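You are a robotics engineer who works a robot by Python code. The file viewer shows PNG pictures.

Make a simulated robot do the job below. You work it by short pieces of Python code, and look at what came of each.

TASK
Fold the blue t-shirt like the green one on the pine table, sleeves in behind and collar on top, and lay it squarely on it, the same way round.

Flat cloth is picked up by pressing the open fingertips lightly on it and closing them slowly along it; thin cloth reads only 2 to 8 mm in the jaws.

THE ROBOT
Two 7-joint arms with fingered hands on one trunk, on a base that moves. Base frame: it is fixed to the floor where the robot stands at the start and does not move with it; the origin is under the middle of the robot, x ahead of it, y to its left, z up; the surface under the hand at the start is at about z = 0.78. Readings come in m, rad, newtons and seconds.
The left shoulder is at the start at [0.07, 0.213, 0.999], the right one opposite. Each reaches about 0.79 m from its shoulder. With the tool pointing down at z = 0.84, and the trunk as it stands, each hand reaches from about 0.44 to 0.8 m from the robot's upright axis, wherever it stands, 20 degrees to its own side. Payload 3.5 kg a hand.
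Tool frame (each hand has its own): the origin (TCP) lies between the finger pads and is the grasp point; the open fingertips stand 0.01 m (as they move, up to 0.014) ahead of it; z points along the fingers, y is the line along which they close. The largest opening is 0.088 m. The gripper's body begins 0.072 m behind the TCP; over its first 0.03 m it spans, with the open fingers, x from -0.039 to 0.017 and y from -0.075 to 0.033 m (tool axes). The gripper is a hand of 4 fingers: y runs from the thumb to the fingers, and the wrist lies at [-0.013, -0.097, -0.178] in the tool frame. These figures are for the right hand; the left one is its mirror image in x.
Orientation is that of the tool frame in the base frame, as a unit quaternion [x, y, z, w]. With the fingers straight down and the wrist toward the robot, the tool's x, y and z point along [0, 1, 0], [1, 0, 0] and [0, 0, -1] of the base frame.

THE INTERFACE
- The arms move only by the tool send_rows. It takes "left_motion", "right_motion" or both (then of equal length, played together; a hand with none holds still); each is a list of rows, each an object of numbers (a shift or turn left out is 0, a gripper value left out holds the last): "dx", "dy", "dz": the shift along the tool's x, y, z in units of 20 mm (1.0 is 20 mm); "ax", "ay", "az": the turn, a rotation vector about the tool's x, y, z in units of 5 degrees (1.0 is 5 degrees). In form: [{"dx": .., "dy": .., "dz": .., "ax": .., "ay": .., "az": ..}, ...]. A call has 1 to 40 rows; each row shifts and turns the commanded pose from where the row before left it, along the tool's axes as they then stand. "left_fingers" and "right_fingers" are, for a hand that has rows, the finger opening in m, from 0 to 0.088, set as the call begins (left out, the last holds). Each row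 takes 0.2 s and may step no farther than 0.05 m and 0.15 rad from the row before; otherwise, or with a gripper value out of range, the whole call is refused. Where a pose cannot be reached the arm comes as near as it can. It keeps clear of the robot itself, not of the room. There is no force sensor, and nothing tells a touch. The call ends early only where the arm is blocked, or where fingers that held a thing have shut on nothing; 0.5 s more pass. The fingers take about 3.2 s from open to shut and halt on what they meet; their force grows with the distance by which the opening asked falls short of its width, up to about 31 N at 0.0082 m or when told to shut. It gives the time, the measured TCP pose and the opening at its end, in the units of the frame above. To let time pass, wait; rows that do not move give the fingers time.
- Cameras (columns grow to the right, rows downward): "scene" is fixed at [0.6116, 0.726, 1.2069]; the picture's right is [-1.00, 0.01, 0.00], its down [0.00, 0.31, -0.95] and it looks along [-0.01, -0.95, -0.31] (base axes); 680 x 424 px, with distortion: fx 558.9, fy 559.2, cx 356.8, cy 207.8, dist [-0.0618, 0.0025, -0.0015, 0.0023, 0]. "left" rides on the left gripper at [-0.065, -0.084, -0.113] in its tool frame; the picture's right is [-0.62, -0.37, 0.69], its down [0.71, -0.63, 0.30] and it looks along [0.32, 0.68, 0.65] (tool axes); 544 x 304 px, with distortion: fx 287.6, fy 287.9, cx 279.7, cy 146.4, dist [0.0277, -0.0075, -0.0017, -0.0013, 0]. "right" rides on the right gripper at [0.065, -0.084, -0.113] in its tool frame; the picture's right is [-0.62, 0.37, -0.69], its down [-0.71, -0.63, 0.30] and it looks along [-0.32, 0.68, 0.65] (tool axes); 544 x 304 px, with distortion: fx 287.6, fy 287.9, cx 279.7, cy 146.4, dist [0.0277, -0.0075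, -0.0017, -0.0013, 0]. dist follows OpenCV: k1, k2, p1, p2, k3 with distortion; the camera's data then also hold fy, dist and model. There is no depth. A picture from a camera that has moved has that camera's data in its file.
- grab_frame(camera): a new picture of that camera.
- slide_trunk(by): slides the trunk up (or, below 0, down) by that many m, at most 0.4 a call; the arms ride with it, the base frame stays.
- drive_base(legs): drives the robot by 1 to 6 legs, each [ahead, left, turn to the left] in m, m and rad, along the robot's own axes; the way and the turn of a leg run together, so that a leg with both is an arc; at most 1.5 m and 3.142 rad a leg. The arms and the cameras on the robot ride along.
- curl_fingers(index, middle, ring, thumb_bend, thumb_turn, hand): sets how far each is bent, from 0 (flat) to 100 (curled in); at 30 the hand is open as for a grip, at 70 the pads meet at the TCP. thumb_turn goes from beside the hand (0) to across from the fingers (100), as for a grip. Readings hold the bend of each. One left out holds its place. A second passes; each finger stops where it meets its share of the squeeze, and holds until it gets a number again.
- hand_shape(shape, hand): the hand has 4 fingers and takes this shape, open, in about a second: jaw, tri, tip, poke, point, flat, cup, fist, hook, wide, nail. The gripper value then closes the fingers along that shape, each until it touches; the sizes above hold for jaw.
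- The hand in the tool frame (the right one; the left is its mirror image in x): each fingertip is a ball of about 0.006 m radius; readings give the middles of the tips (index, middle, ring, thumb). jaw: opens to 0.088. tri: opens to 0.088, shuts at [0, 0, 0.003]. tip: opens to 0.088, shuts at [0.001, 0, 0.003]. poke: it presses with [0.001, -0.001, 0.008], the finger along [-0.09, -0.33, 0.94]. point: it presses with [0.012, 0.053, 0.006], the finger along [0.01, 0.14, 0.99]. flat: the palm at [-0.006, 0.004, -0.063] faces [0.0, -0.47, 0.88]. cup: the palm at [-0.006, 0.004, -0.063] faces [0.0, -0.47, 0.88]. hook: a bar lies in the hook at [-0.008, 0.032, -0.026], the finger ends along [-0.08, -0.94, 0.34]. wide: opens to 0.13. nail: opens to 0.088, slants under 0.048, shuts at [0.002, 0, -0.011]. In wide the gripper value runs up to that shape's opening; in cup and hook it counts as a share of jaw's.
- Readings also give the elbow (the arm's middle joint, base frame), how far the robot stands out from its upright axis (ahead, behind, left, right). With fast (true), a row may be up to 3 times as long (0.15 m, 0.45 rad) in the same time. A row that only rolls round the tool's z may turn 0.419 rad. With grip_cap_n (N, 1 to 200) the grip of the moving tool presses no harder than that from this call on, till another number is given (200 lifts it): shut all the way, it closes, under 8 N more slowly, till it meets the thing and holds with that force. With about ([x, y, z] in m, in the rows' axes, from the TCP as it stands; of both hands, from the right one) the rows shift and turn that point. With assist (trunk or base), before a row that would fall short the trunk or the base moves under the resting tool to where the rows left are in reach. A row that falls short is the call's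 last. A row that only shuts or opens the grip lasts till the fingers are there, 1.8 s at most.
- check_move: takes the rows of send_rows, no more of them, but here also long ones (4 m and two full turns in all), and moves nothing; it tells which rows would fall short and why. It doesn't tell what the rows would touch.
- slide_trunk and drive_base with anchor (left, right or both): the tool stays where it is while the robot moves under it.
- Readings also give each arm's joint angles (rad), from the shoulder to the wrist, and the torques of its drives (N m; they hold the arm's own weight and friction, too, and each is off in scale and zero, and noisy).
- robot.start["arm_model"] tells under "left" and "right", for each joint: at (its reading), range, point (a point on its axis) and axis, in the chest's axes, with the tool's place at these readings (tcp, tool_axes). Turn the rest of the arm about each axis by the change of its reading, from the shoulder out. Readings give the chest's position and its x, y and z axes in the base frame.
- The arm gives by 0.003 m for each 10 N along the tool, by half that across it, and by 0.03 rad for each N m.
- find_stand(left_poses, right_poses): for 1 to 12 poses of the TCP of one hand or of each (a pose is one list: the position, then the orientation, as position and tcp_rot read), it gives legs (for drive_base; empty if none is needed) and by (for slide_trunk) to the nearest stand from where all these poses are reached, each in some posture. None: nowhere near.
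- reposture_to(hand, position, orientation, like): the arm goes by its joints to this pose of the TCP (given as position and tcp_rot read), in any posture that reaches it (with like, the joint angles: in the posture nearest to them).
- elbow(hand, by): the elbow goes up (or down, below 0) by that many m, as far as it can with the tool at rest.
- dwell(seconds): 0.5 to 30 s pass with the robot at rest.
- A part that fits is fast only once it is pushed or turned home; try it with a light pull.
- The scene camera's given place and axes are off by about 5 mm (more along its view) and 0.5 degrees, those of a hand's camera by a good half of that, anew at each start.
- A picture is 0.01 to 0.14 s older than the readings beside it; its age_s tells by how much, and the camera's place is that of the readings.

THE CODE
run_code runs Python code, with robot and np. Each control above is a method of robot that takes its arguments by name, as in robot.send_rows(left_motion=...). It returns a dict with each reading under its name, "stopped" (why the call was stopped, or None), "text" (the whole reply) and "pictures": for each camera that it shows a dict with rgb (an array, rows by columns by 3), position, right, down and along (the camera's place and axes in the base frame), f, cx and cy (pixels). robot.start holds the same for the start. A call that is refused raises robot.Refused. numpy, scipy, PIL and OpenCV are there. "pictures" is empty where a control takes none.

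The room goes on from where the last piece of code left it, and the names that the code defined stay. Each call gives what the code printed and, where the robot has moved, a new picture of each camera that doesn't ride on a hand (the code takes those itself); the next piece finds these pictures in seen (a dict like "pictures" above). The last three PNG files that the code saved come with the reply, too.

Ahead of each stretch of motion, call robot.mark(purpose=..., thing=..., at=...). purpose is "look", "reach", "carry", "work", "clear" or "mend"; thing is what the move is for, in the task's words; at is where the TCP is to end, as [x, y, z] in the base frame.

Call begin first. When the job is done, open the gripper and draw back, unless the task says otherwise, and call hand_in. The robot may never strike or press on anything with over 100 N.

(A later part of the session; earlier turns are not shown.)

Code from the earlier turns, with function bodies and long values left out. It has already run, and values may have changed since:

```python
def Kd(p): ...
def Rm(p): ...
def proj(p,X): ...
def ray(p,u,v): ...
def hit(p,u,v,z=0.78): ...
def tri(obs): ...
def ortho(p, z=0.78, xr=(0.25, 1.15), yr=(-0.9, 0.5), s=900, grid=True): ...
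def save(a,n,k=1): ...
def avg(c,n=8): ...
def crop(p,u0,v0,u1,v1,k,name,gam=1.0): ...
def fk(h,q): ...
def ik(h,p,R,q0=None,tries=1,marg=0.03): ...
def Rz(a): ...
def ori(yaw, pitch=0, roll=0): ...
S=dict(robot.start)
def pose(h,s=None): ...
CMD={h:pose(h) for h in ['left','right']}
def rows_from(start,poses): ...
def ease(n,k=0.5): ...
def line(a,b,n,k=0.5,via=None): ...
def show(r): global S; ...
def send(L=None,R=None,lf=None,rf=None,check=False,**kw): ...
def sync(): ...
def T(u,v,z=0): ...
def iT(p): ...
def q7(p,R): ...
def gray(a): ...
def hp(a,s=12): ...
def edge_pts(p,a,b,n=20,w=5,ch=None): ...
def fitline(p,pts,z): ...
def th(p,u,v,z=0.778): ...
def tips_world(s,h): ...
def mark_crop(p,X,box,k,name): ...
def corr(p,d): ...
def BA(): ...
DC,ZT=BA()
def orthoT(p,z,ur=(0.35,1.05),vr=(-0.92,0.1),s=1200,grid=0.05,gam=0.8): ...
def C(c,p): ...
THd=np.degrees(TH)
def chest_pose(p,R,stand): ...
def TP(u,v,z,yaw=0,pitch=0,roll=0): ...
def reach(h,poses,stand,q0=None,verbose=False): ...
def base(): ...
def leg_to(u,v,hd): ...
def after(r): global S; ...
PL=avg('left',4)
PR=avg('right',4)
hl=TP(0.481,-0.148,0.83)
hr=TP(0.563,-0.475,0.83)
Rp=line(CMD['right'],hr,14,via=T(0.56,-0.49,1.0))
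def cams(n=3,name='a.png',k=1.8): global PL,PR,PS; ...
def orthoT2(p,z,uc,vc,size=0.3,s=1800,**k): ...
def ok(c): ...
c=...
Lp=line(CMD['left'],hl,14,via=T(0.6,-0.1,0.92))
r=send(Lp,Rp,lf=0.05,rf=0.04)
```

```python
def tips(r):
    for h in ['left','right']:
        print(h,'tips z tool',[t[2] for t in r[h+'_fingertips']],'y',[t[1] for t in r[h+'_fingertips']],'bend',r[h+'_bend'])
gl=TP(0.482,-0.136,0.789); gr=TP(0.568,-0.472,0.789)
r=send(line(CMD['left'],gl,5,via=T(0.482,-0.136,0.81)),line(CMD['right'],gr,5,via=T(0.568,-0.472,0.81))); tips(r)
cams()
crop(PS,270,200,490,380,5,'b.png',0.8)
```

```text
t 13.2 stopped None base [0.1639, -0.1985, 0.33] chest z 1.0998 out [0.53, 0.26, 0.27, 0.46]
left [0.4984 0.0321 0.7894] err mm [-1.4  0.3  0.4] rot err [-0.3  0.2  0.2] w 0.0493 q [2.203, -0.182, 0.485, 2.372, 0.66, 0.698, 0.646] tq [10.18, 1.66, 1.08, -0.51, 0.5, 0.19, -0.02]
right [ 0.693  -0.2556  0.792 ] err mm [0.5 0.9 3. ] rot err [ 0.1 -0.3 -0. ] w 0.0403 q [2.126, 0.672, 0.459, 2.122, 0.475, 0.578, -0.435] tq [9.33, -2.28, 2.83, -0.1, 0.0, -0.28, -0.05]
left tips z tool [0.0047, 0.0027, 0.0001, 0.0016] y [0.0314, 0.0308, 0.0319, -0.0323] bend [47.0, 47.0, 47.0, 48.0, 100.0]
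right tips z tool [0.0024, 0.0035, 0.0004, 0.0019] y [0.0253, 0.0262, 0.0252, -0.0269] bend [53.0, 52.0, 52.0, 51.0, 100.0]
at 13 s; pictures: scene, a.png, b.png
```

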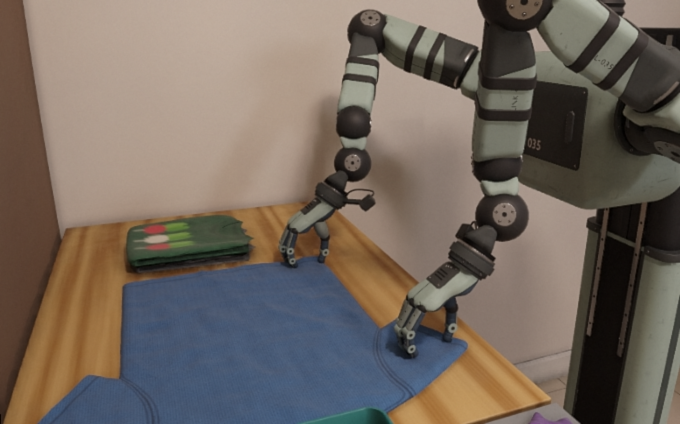

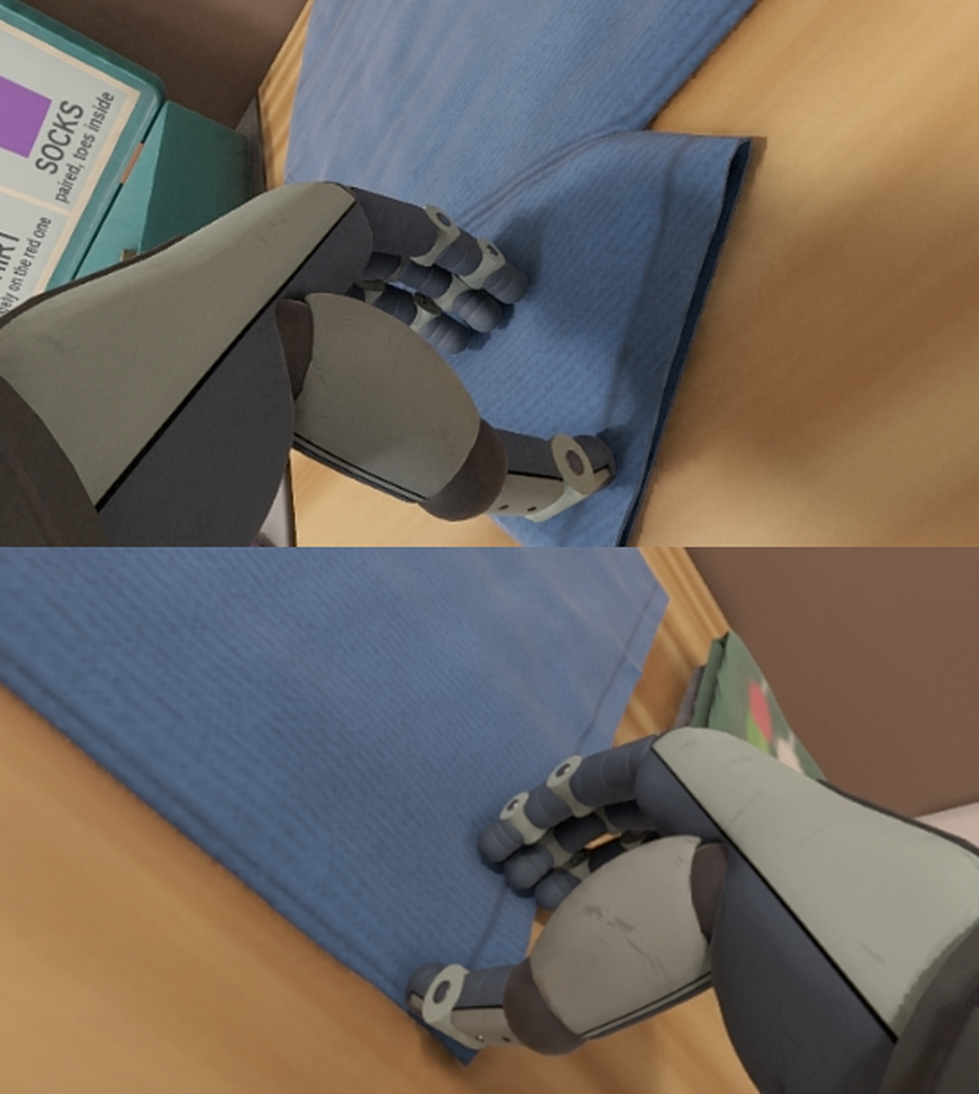

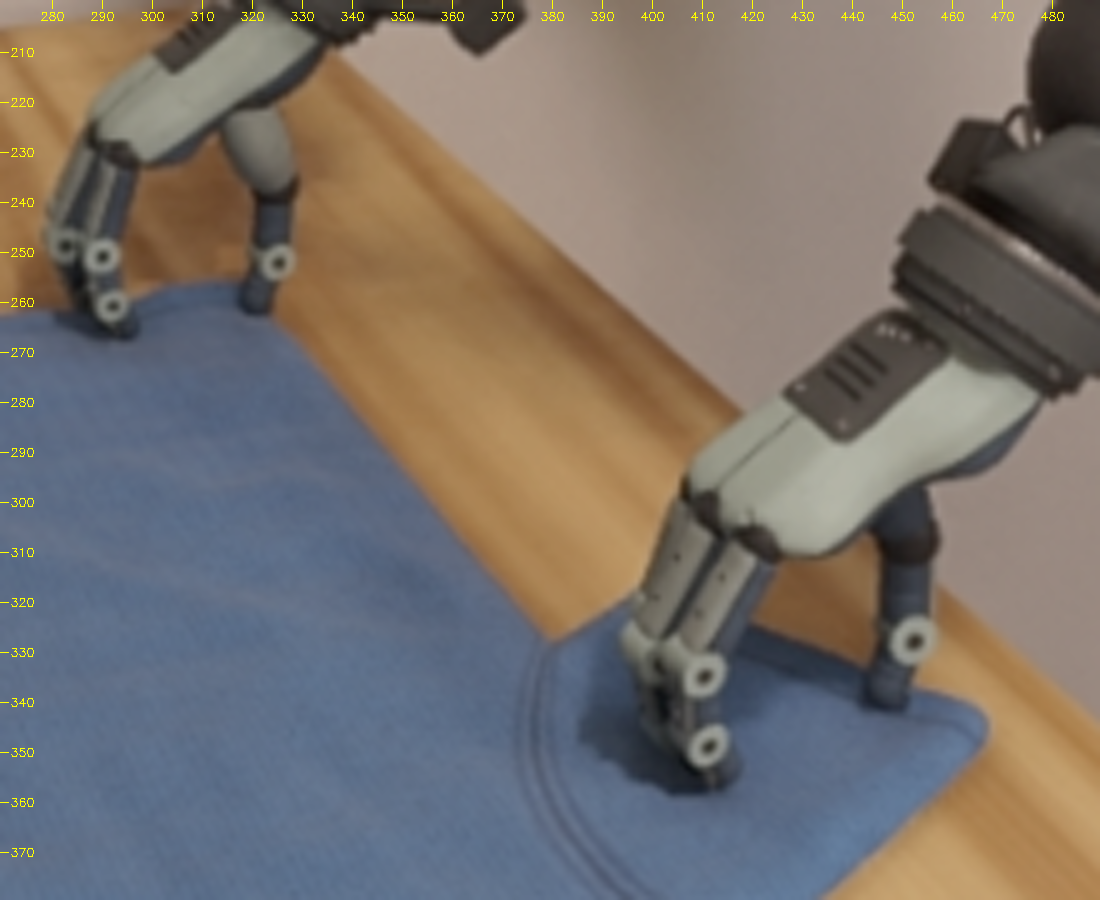

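```python
robot.mark(purpose='work',thing='the near side of the blue t-shirt',at=[float(x) for x in T(0.74,-0.136,0.80)])
Lp=[TP(0.482+0.021*min(1,(i+1)/8.5),-0.136,0.7865) for i in range(11)]
Rp=[TP(0.568+0.016*min(1,(i+1)/6.5),-0.472,0.789) for i in range(11)]
r=send(Lp,Rp,lf=0.0,rf=0.0); tips(r)
cams()
crop(PS,270,200,490,380,5,'b.png',0.8)
```

```text
t 15.9 stopped None base [0.1639, -0.1985, 0.33] chest z 1.0997 out [0.53, 0.26, 0.27, 0.46]
left [0.5191 0.0394 0.7894] err mm [-0.5  0.6  2.9] rot err [-0.3  0.2  0.2] w 0.0 q [2.199, -0.127, 0.459, 2.299, 0.597, 0.653, 0.518] tq [9.26, 1.12, 0.34, -0.8, 0.35, 0.14, -0.05]
right [ 0.7081 -0.2496  0.7925] err mm [0.5 1.6 3.5] rot err [ 0.1 -0.1  0.1] w 0.0 q [2.112, 0.646, 0.471, 2.056, 0.468, 0.525, -0.442] tq [9.09, -1.82, 2.51, -0.5, 0.2, 0.0, -0.12]
left tips z tool [0.0023, 0.0038, 0.0007, 0.0043] y [0.0016, 0.0011, -0.0013, -0.0093] bend [70.0, 71.0, 72.0, 70.0, 100.0]
right tips z tool [0.0043, 0.0028, 0.0001, 0.003] y [0.0035, 0.0029, -0.0021, -0.0095] bend [68.0, 71.0, 72.0, 69.0, 100.0]
at 16 s; pictures: scene, a.png, b.png
```

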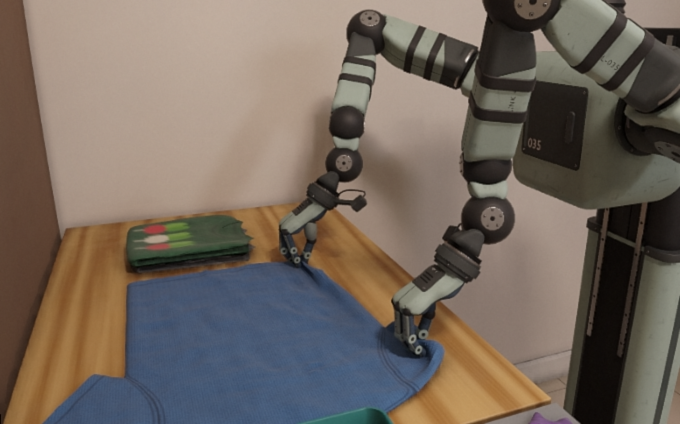

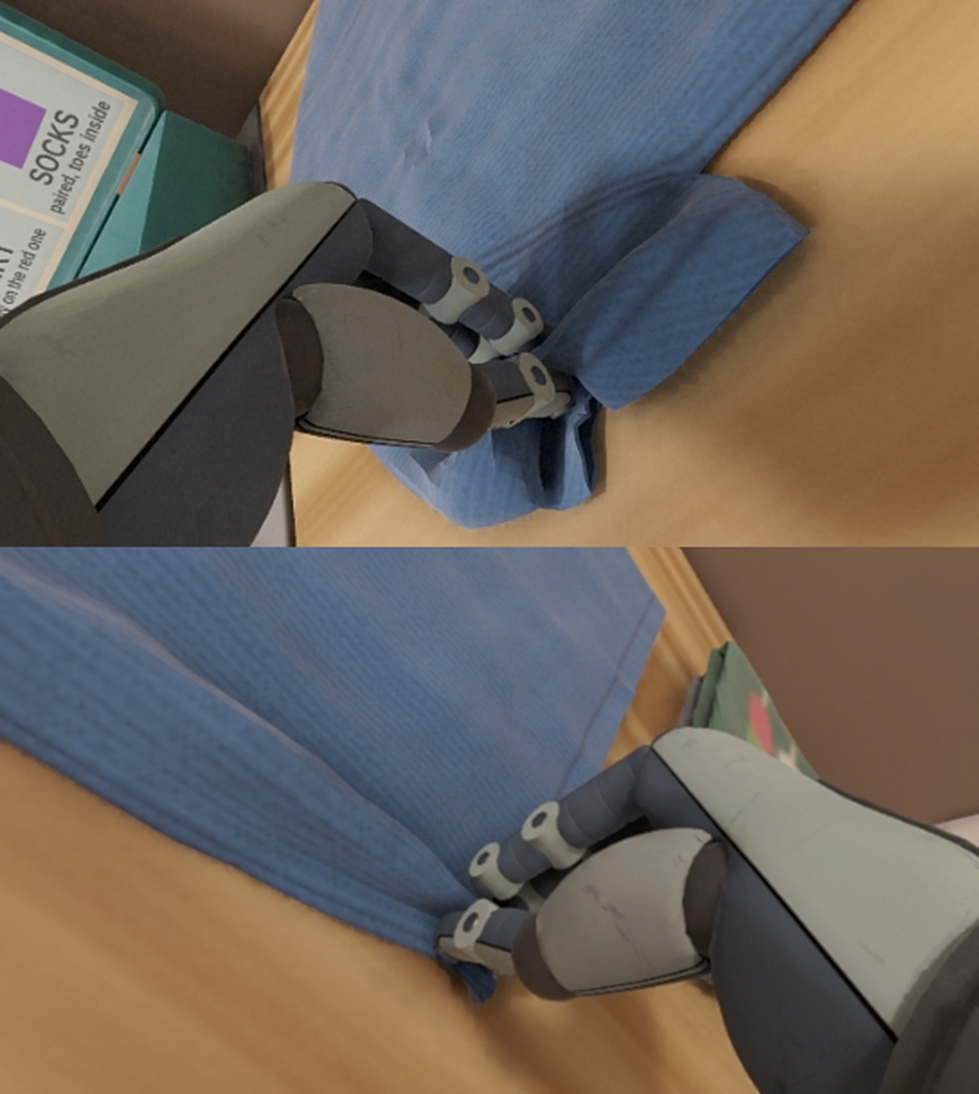

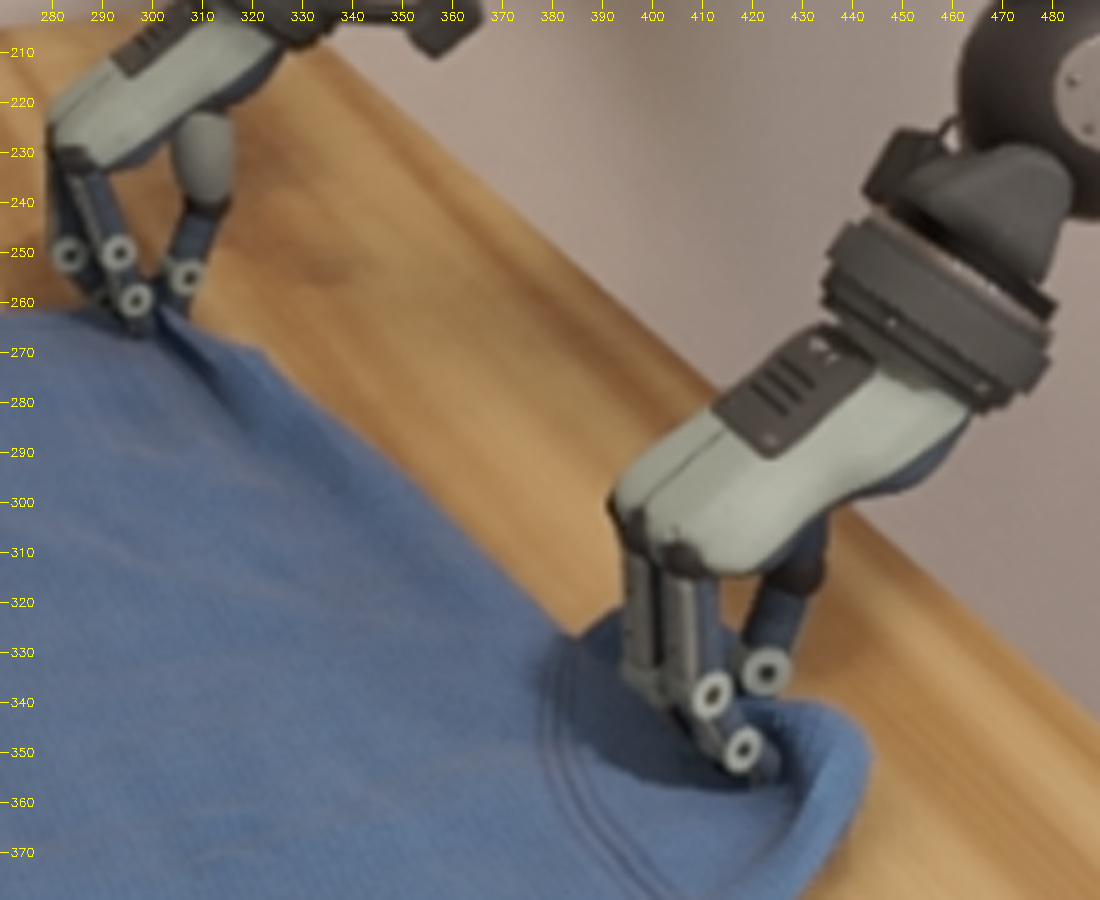

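```python
a=TP(0.545,-0.136,0.865); b=TP(0.598,-0.472,0.835)
r=send(line(CMD['left'],a,7,via=T(0.508,-0.136,0.835)),line(CMD['right'],b,7,via=T(0.586,-0.472,0.815))); tips(r)
cams()
crop(PS,240,160,490,400,4,'b.png',0.8)
```

```text
t 18.3 stopped None base [0.1639, -0.1985, 0.33] chest z 1.0991 out [0.54, 0.26, 0.28, 0.46]
left [0.5585 0.0535 0.8652] err mm [-0.7  0.8  0.2] rot err [-0.1  0.1  0.2] w 0.0 q [2.44, 0.026, 0.511, 2.255, 0.55, 0.374, 0.325] tq [10.27, 0.69, 1.43, -1.76, 0.28, 0.43, 0.01]
right [ 0.7217 -0.2459  0.8353] err mm [0.9 0.7 0.3] rot err [ 0.   0.3 -0. ] w 0.0 q [2.241, 0.642, 0.489, 2.056, 0.55, 0.401, -0.4] tq [11.51, -3.6, 3.93, -1.98, -0.29, 0.46, -0.05]
left tips z tool [0.0026, 0.0026, 0.0007, 0.0041] y [0.0019, 0.0, -0.0013, -0.0086] bend [70.0, 71.0, 72.0, 70.0, 100.0]
right tips z tool [0.0041, 0.0024, 0.0001, 0.0034] y [0.004, 0.0022, -0.0021, -0.0093] bend [68.0, 71.0, 72.0, 70.0, 100.0]
at 19 s; pictures: scene, a.png, b.png
```

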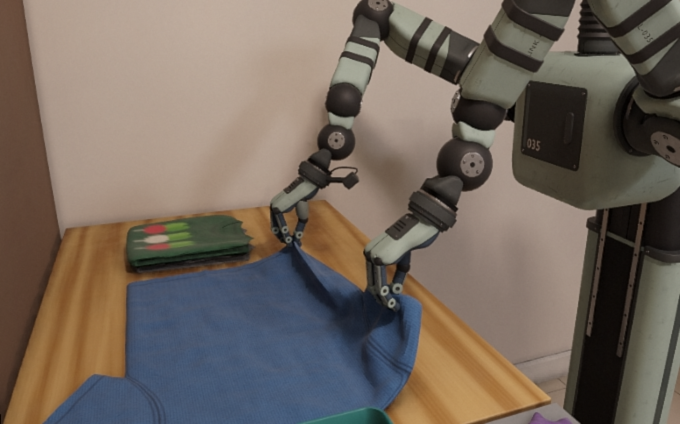

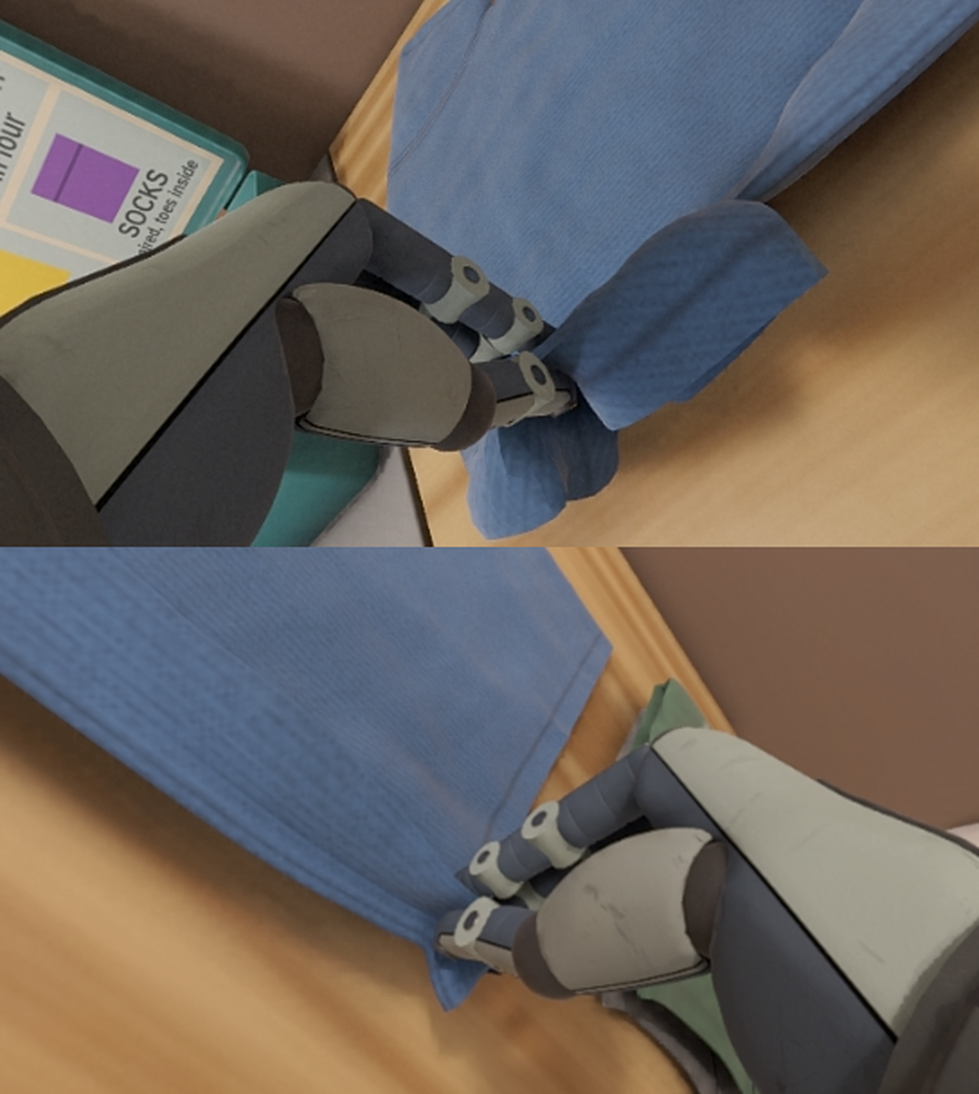

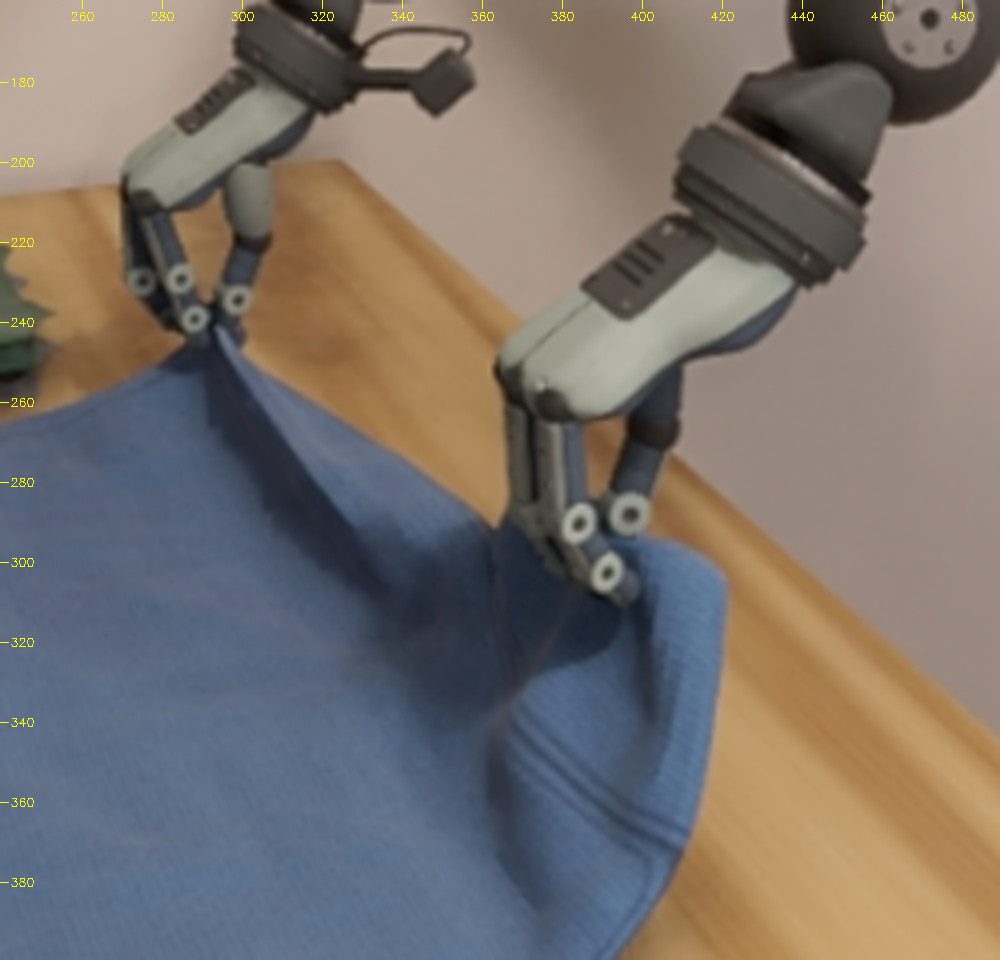

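```python
a=TP(0.69,-0.136,0.845,0,-24); b=TP(0.645,-0.472,0.828,0,-38)
Lp=line(CMD['left'],a,12,via=T(0.615,-0.136,0.915)); Rp=line(CMD['right'],b,12,via=T(0.62,-0.472,0.85))
c=send(Lp,Rp,check=True); print(c['text'].split('\n')[0])
if ok(c):
    r=send(Lp,Rp); tips(r)
    cams()
    crop(PS,180,160,430,424,4,'b.png',0.8)
    save(orthoT(PS,ZT+0.008,(0.45,1.02),(-0.6,0.05),1400),'c.png')
```

```text
every row is in reach
t 21.5 stopped None base [0.1639, -0.1985, 0.33] chest z 1.099 out [0.66, 0.26, 0.27, 0.34]
left [0.6955 0.1026 0.8461] err mm [-0.5  1.7  1.1] rot err [-0.  -0.3 -0.1] w 0.0 q [2.046, -0.04, 0.37, 1.18, 0.428, -0.6, -0.119] tq [15.42, 0.47, 1.15, -4.17, -0.07, 0.17, -0.04]
right [ 0.7648 -0.2301  0.8283] err mm [-0.4  0.9  0.3] rot err [-0.2 -0.2  0. ] w 0.0 q [1.958, 0.22, 0.452, 1.108, 0.73, -0.763, -0.571] tq [16.08, -0.53, 2.28, -4.1, 0.02, 0.0, -0.01]
left tips z tool [0.0026, 0.0026, 0.0007, 0.0041] y [0.0019, 0.0, -0.0013, -0.0086] bend [70.0, 72.0, 72.0, 70.0, 100.0]
right tips z tool [0.0041, 0.0024, 0.0001, 0.0033] y [0.004, 0.0022, -0.0021, -0.0083] bend [67.0, 71.0, 72.0, 70.0, 100.0]
at 22 s; pictures: scene, a.png, b.png, c.png
```

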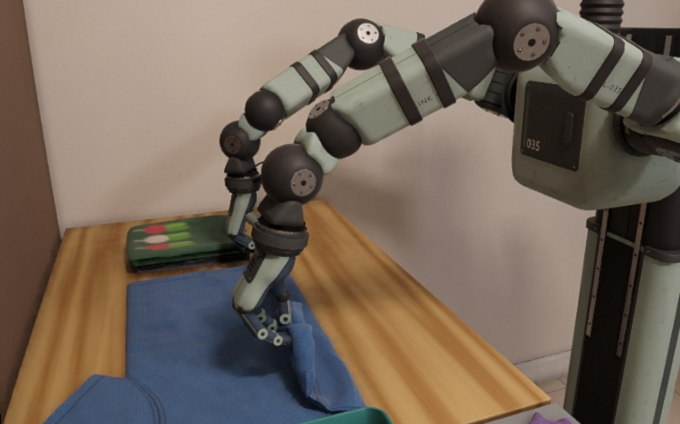

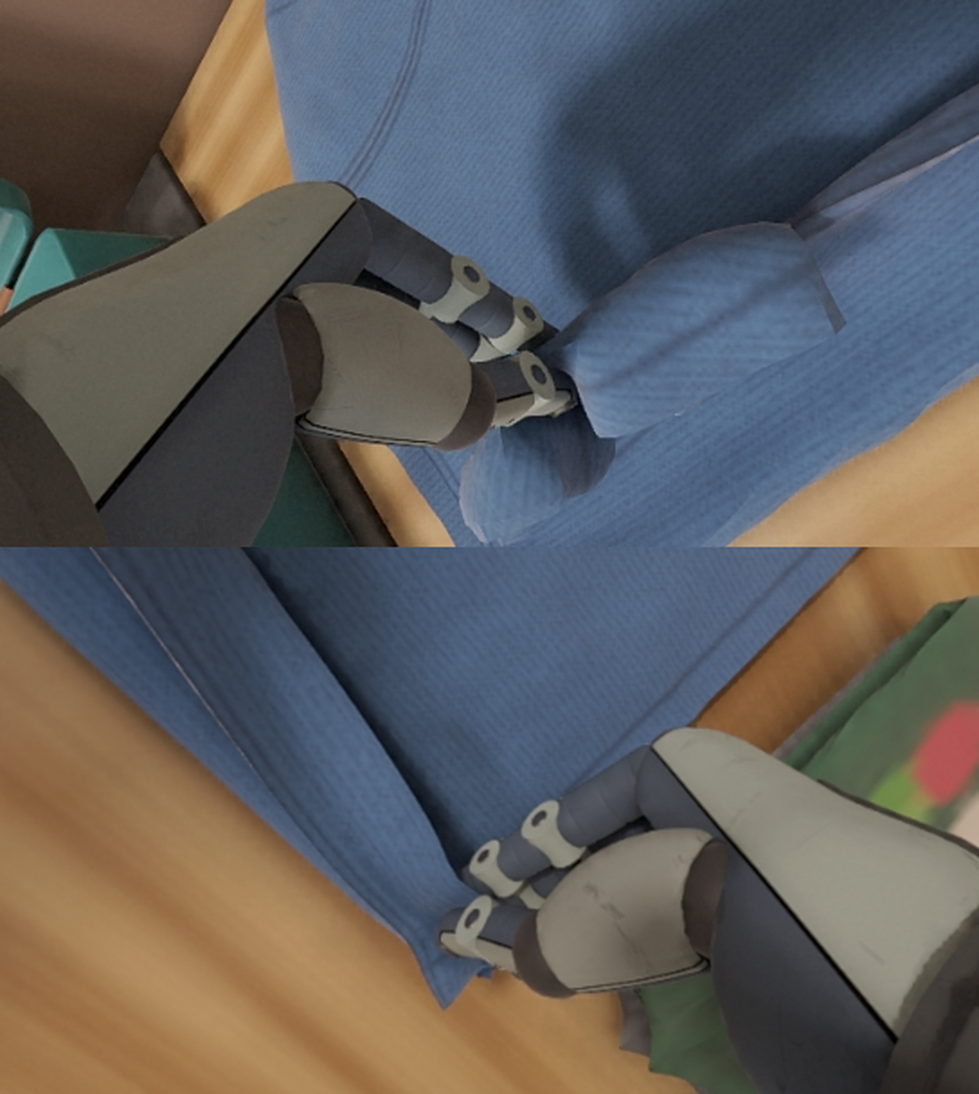

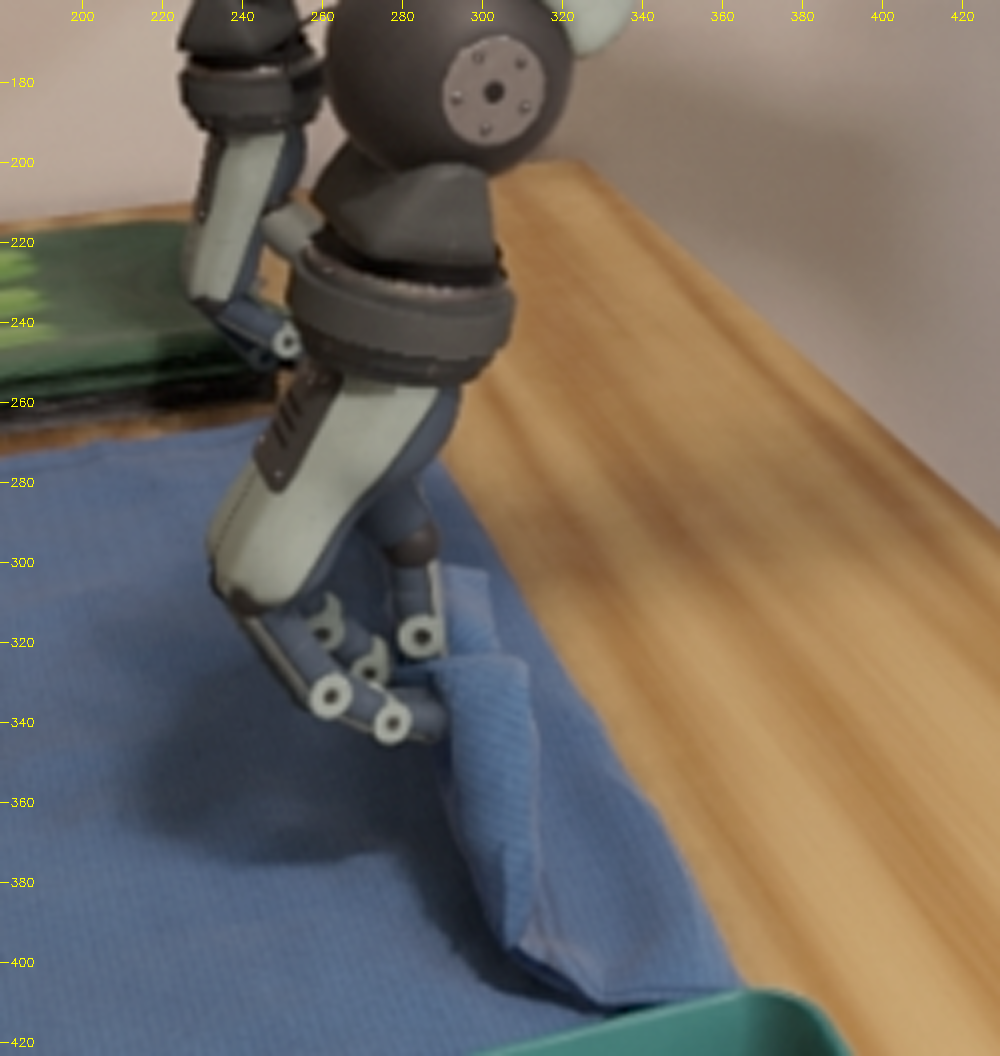

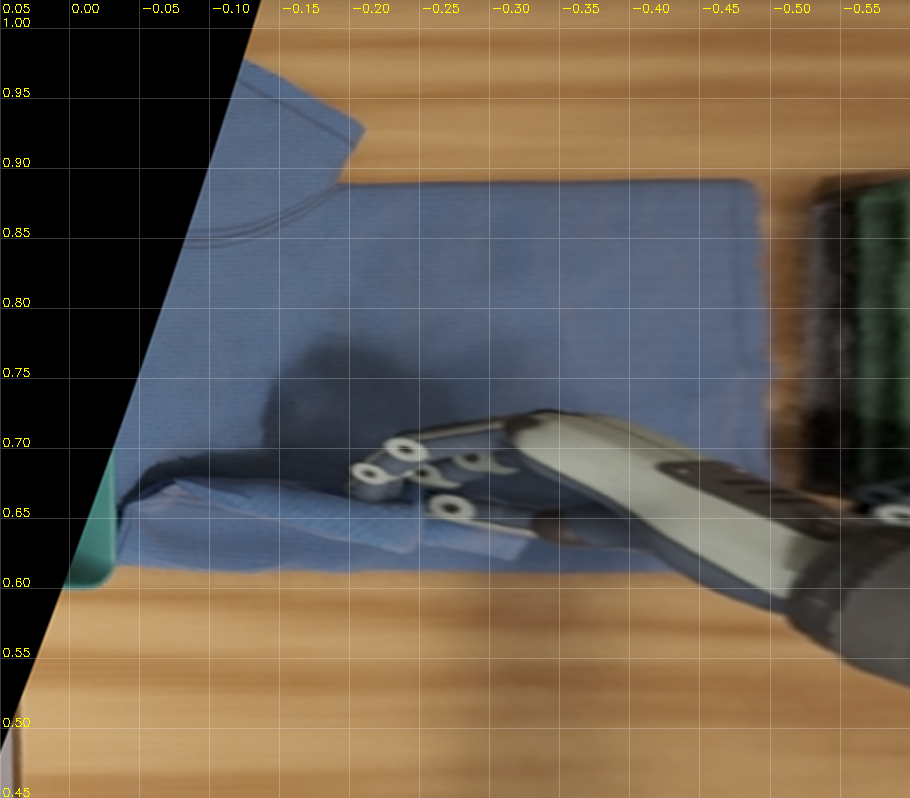

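```python
ZT=0.779
save(np.hstack([orthoT2(PL,ZT+.01,0.70,-0.16,0.36,1600),orthoT2(PR,ZT+.01,0.70,-0.40,0.36,1600)]),'b.png')
```

```text
at 22 s; pictures: b.png
```

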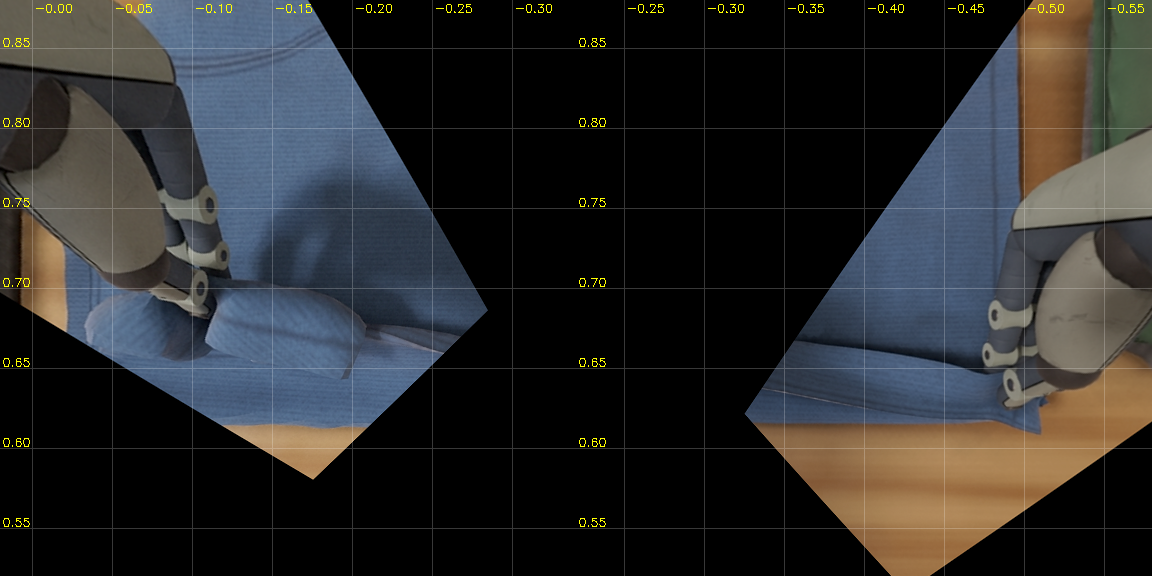

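```python
a=TP(0.69,-0.136,0.812,0,-15); b=TP(0.64,-0.472,0.810,0,-20)
r=send(line(CMD['left'],a,5),line(CMD['right'],b,5))
r=send([a]*8,[b]*8,lf=0.05,rf=0.05); tips(r)
cams()
crop(PS,180,160,430,424,4,'b.png',0.8)
```

```text
t 23.8 stopped None base [0.1639, -0.1985, 0.33] chest z 1.0989 out [0.65, 0.26, 0.27, 0.4]
left [0.6948 0.1017 0.8125] err mm [-1.2  0.8  0.5] rot err [-0.2  0.1 -0.2] w 0.0 q [2.039, -0.01, 0.384, 1.353, 0.394, -0.283, -0.07] tq [15.92, 1.2, 1.64, -3.62, -0.03, 0.25, -0.04]
right [ 0.7608 -0.232   0.8104] err mm [0.4 0.6 0.4] rot err [-0.2  0.1 -0. ] w 0.0 q [2.051, 0.445, 0.567, 1.536, 0.653, -0.19, -0.478] tq [14.62, -1.68, 3.73, -2.65, -0.13, 0.22, -0.06]
t 26.4 stopped None base [0.1639, -0.1985, 0.33] chest z 1.0989 out [0.66, 0.26, 0.27, 0.4]
left [0.6948 0.1017 0.8125] err mm [-1.2  0.8  0.5] rot err [-0.2  0.1 -0.2] w 0.0496 q [2.039, -0.01, 0.384, 1.353, 0.394, -0.284, -0.07] tq [15.78, 0.78, 1.63, -3.8, -0.11, 0.24, -0.04]
right [ 0.7608 -0.232   0.8104] err mm [0.4 0.6 0.4] rot err [-0.2  0.1 -0. ] w 0.0506 q [2.051, 0.445, 0.567, 1.536, 0.653, -0.19, -0.478] tq [14.97, -1.58, 4.01, -2.73, -0.12, 0.2, -0.05]
left tips z tool [0.0028, 0.0025, 0.0003, 0.0019] y [0.0313, 0.0306, 0.0306, -0.0318] bend [47.0, 47.0, 47.0, 48.0, 100.0]
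right tips z tool [0.0043, 0.0026, 0.0003, 0.0038] y [0.0302, 0.0311, 0.0308, -0.0314] bend [47.0, 47.0, 47.0, 47.0, 100.0]
at 26 s; pictures: scene, a.png, b.png
```

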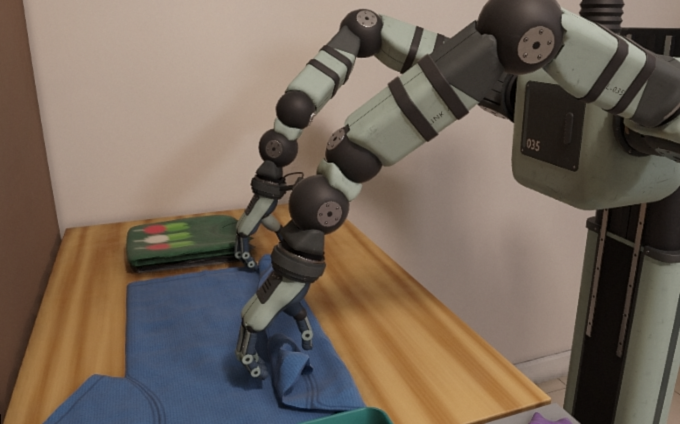

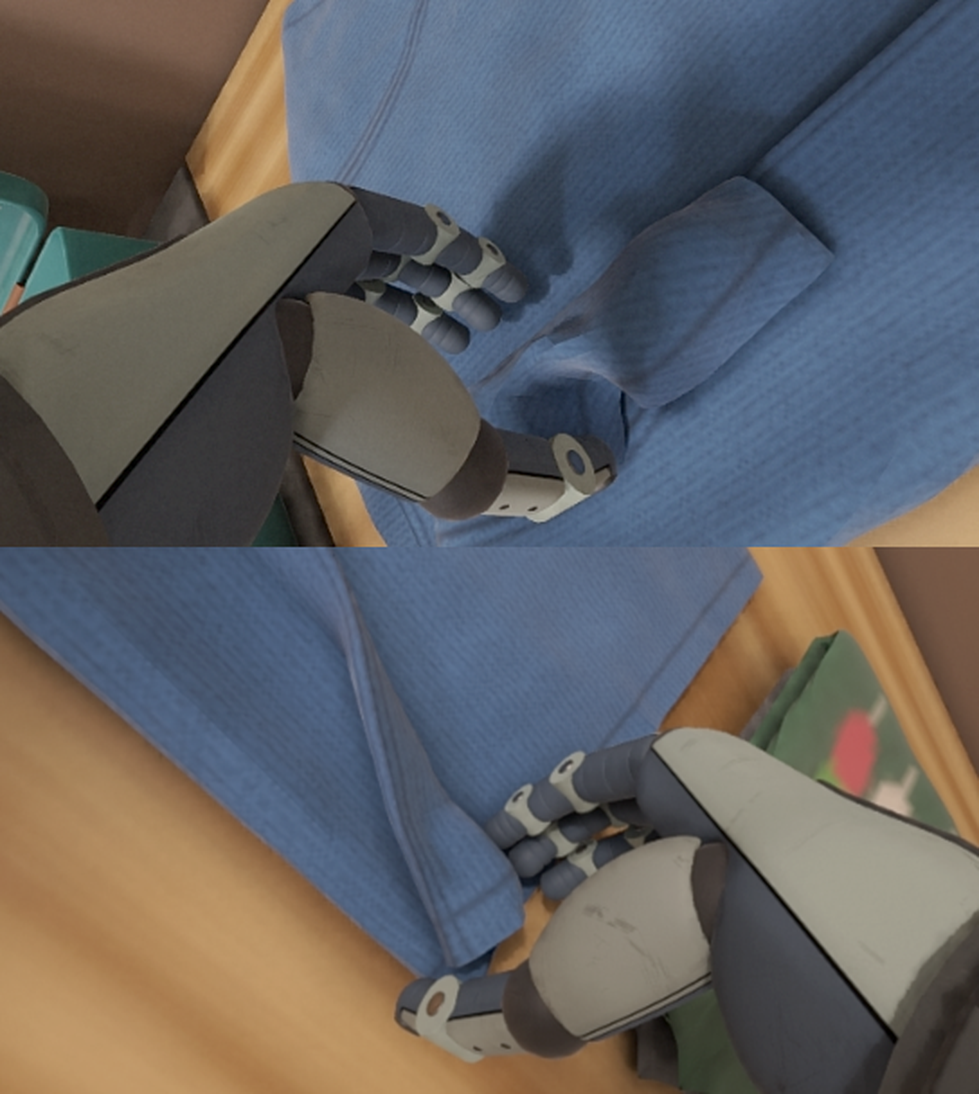

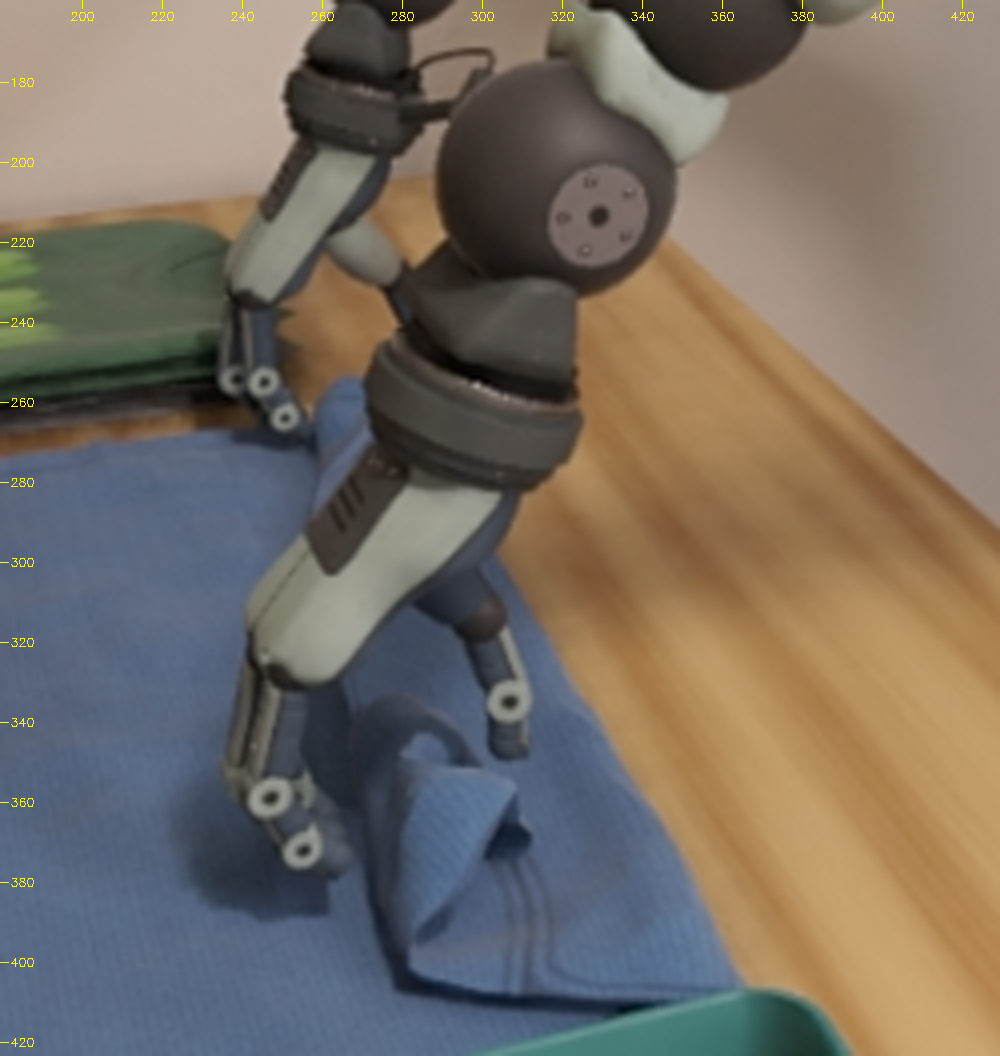

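```python
def by_tip(u,v,z,yaw=0,pitch=0,roll=0,tip=(0,-0.032,0.002)):
    R=ori(THd+yaw,pitch,roll); return (T(u,v,z)-R@np.array(tip),R)
print(iT(tips_world(S,'left')[3]),iT(tips_world(S,'right')[3]))
a1=by_tip(0.642,-0.145,0.800,0,12); b1=by_tip(0.606,-0.472,0.806,0,12)
a2=by_tip(0.765,-0.145,0.802,0,15); b2=by_tip(0.69,-0.472,0.800,0,15)
Lp=line(CMD['left'],a1,5,via=by_tip(0.64,-0.14,0.82,0,0)[0])+line(a1,a2,9,k=0.3); Rp=line(CMD['right'],b1,5,via=by_tip(0.60,-0.472,0.82,0,-4)[0])+line(b1,b2,9,k=0.3)
c=send(Lp,Rp,check=True); print(c['text'].split('\n')[0])
if ok(c):
    r=send(Lp,Rp); tips(r)
    cams()
    crop(PS,150,160,400,424,4,'b.png',0.8)
```

```text
[ 0.65793406 -0.13565552  0.81895928] [ 0.60976162 -0.47180729  0.81767727]
every row is in reach
t 29.8 stopped None base [0.1639, -0.1985, 0.33] chest z 1.0989 out [0.76, 0.26, 0.27, 0.43]
left [0.7973 0.1277 0.8135] err mm [-1.1  0.3  1.3] rot err [-0.1  0.1  0. ] w 0.0496 q [1.883, -0.08, 0.314, 1.187, 0.314, 0.23, -0.037] tq [16.49, 0.94, 1.18, -4.19, -0.02, 0.54, -0.03]
right [ 0.8364 -0.2055  0.8102] err mm [ 0.1  0.4 -0. ] rot err [-0.1  0.1  0.1] w 0.0506 q [1.963, 0.534, 0.517, 1.651, 0.241, 0.515, -0.585] tq [15.25, -1.32, 4.06, -2.1, -0.61, 0.48, -0.04]
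left tips z tool [0.0028, 0.0025, 0.0003, 0.0019] y [0.0313, 0.0306, 0.0306, -0.0318] bend [47.0, 47.0, 47.0, 48.0, 100.0]
right tips z tool [0.0043, 0.0026, 0.0003, 0.0038] y [0.0302, 0.0311, 0.0308, -0.0314] bend [47.0, 47.0, 47.0, 47.0, 100.0]
at 30 s; pictures: scene, a.png, b.png
```

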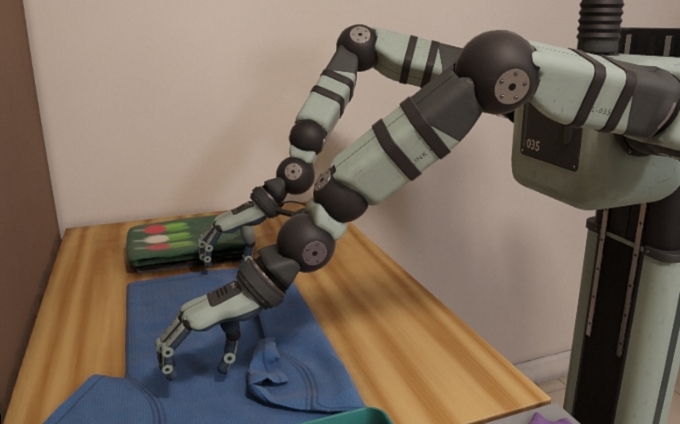

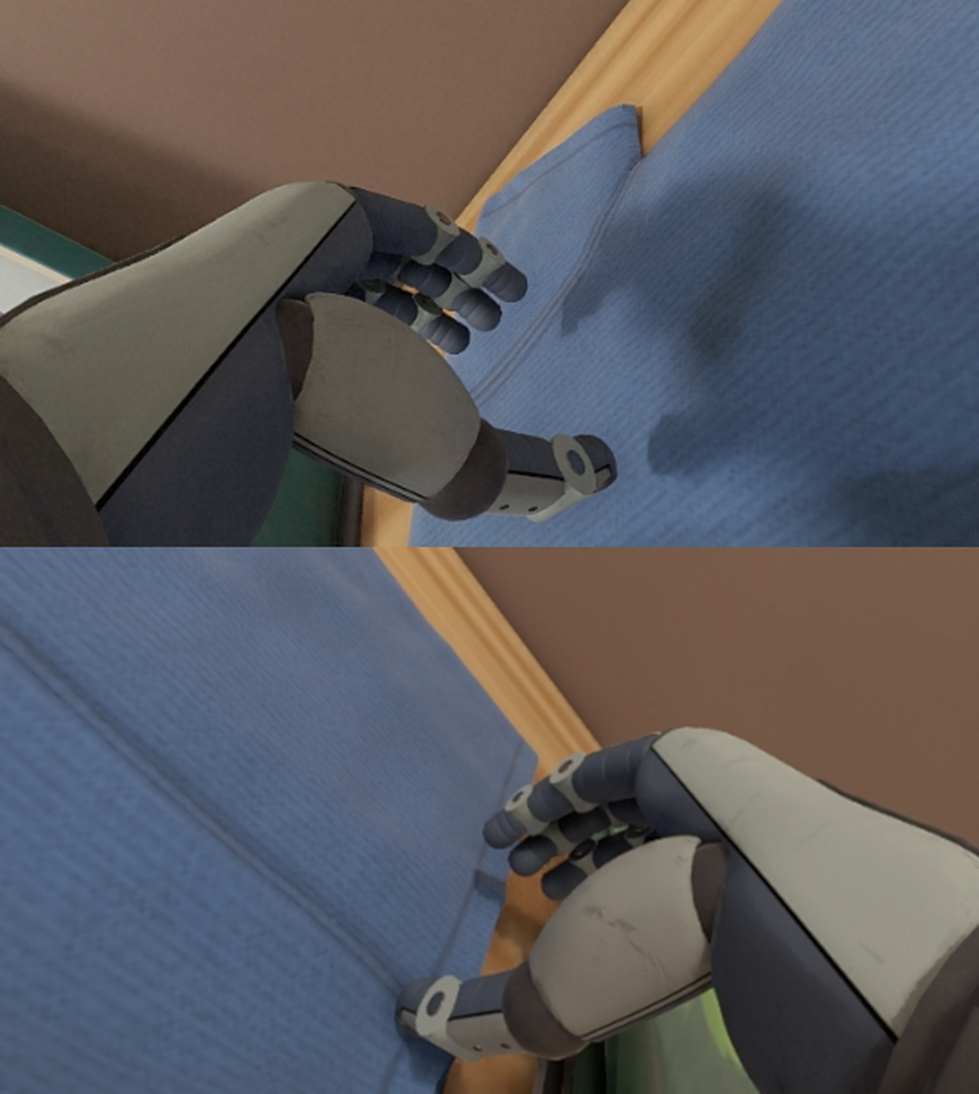

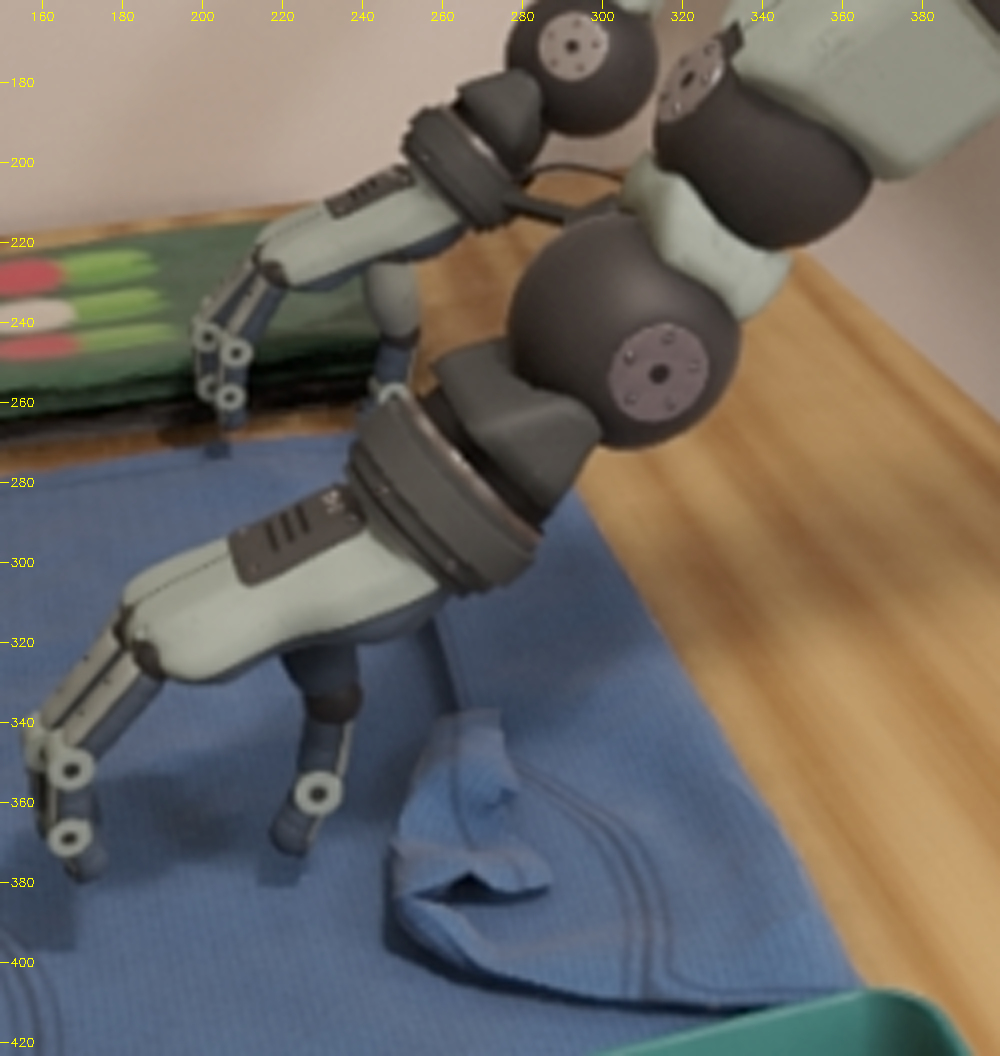

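```python
robot.mark(purpose='mend',thing='the near sleeve of the blue t-shirt',at=[float(x) for x in T(0.78,-0.13,0.80)])
a=TP(0.655,-0.125,0.86,0,0); b=TP(0.74,-0.475,0.89,0,0)
r=send(line(CMD['left'],a,9,via=T(0.77,-0.14,0.885)),line(CMD['right'],b,9,via=T(0.725,-0.472,0.86)))
cams()
save(np.hstack([orthoT2(PL,ZT+.018,0.72,-0.16,0.3,1900),orthoT2(PS,ZT+.018,0.72,-0.16,0.3,1900)]),'b.png')
crop(PS,200,290,380,424,6,'c.png',0.8)
```

```text
t 32.5 stopped None base [0.1639, -0.1985, 0.33] chest z 1.0988 out [0.71, 0.26, 0.28, 0.4]
left [0.6583 0.1003 0.8615] err mm [-1.   0.6  1.5] rot err [-0.3 -0.2  0.1] w 0.0496 q [2.286, 0.063, 0.407, 1.824, 0.415, 0.168, 0.049] tq [13.31, 0.14, 1.64, -3.55, -0.04, 0.33, -0.05]
right [ 0.8559 -0.2013  0.8904] err mm [0.1 0.9 0.4] rot err [ 0.1 -0.2 -0.1] w 0.0506 q [2.112, 0.442, 0.604, 1.403, 0.552, -0.042, -0.534] tq [16.08, -1.47, 3.92, -3.63, -0.46, 0.39, -0.01]
at 33 s; pictures: scene, a.png, b.png, c.png
```

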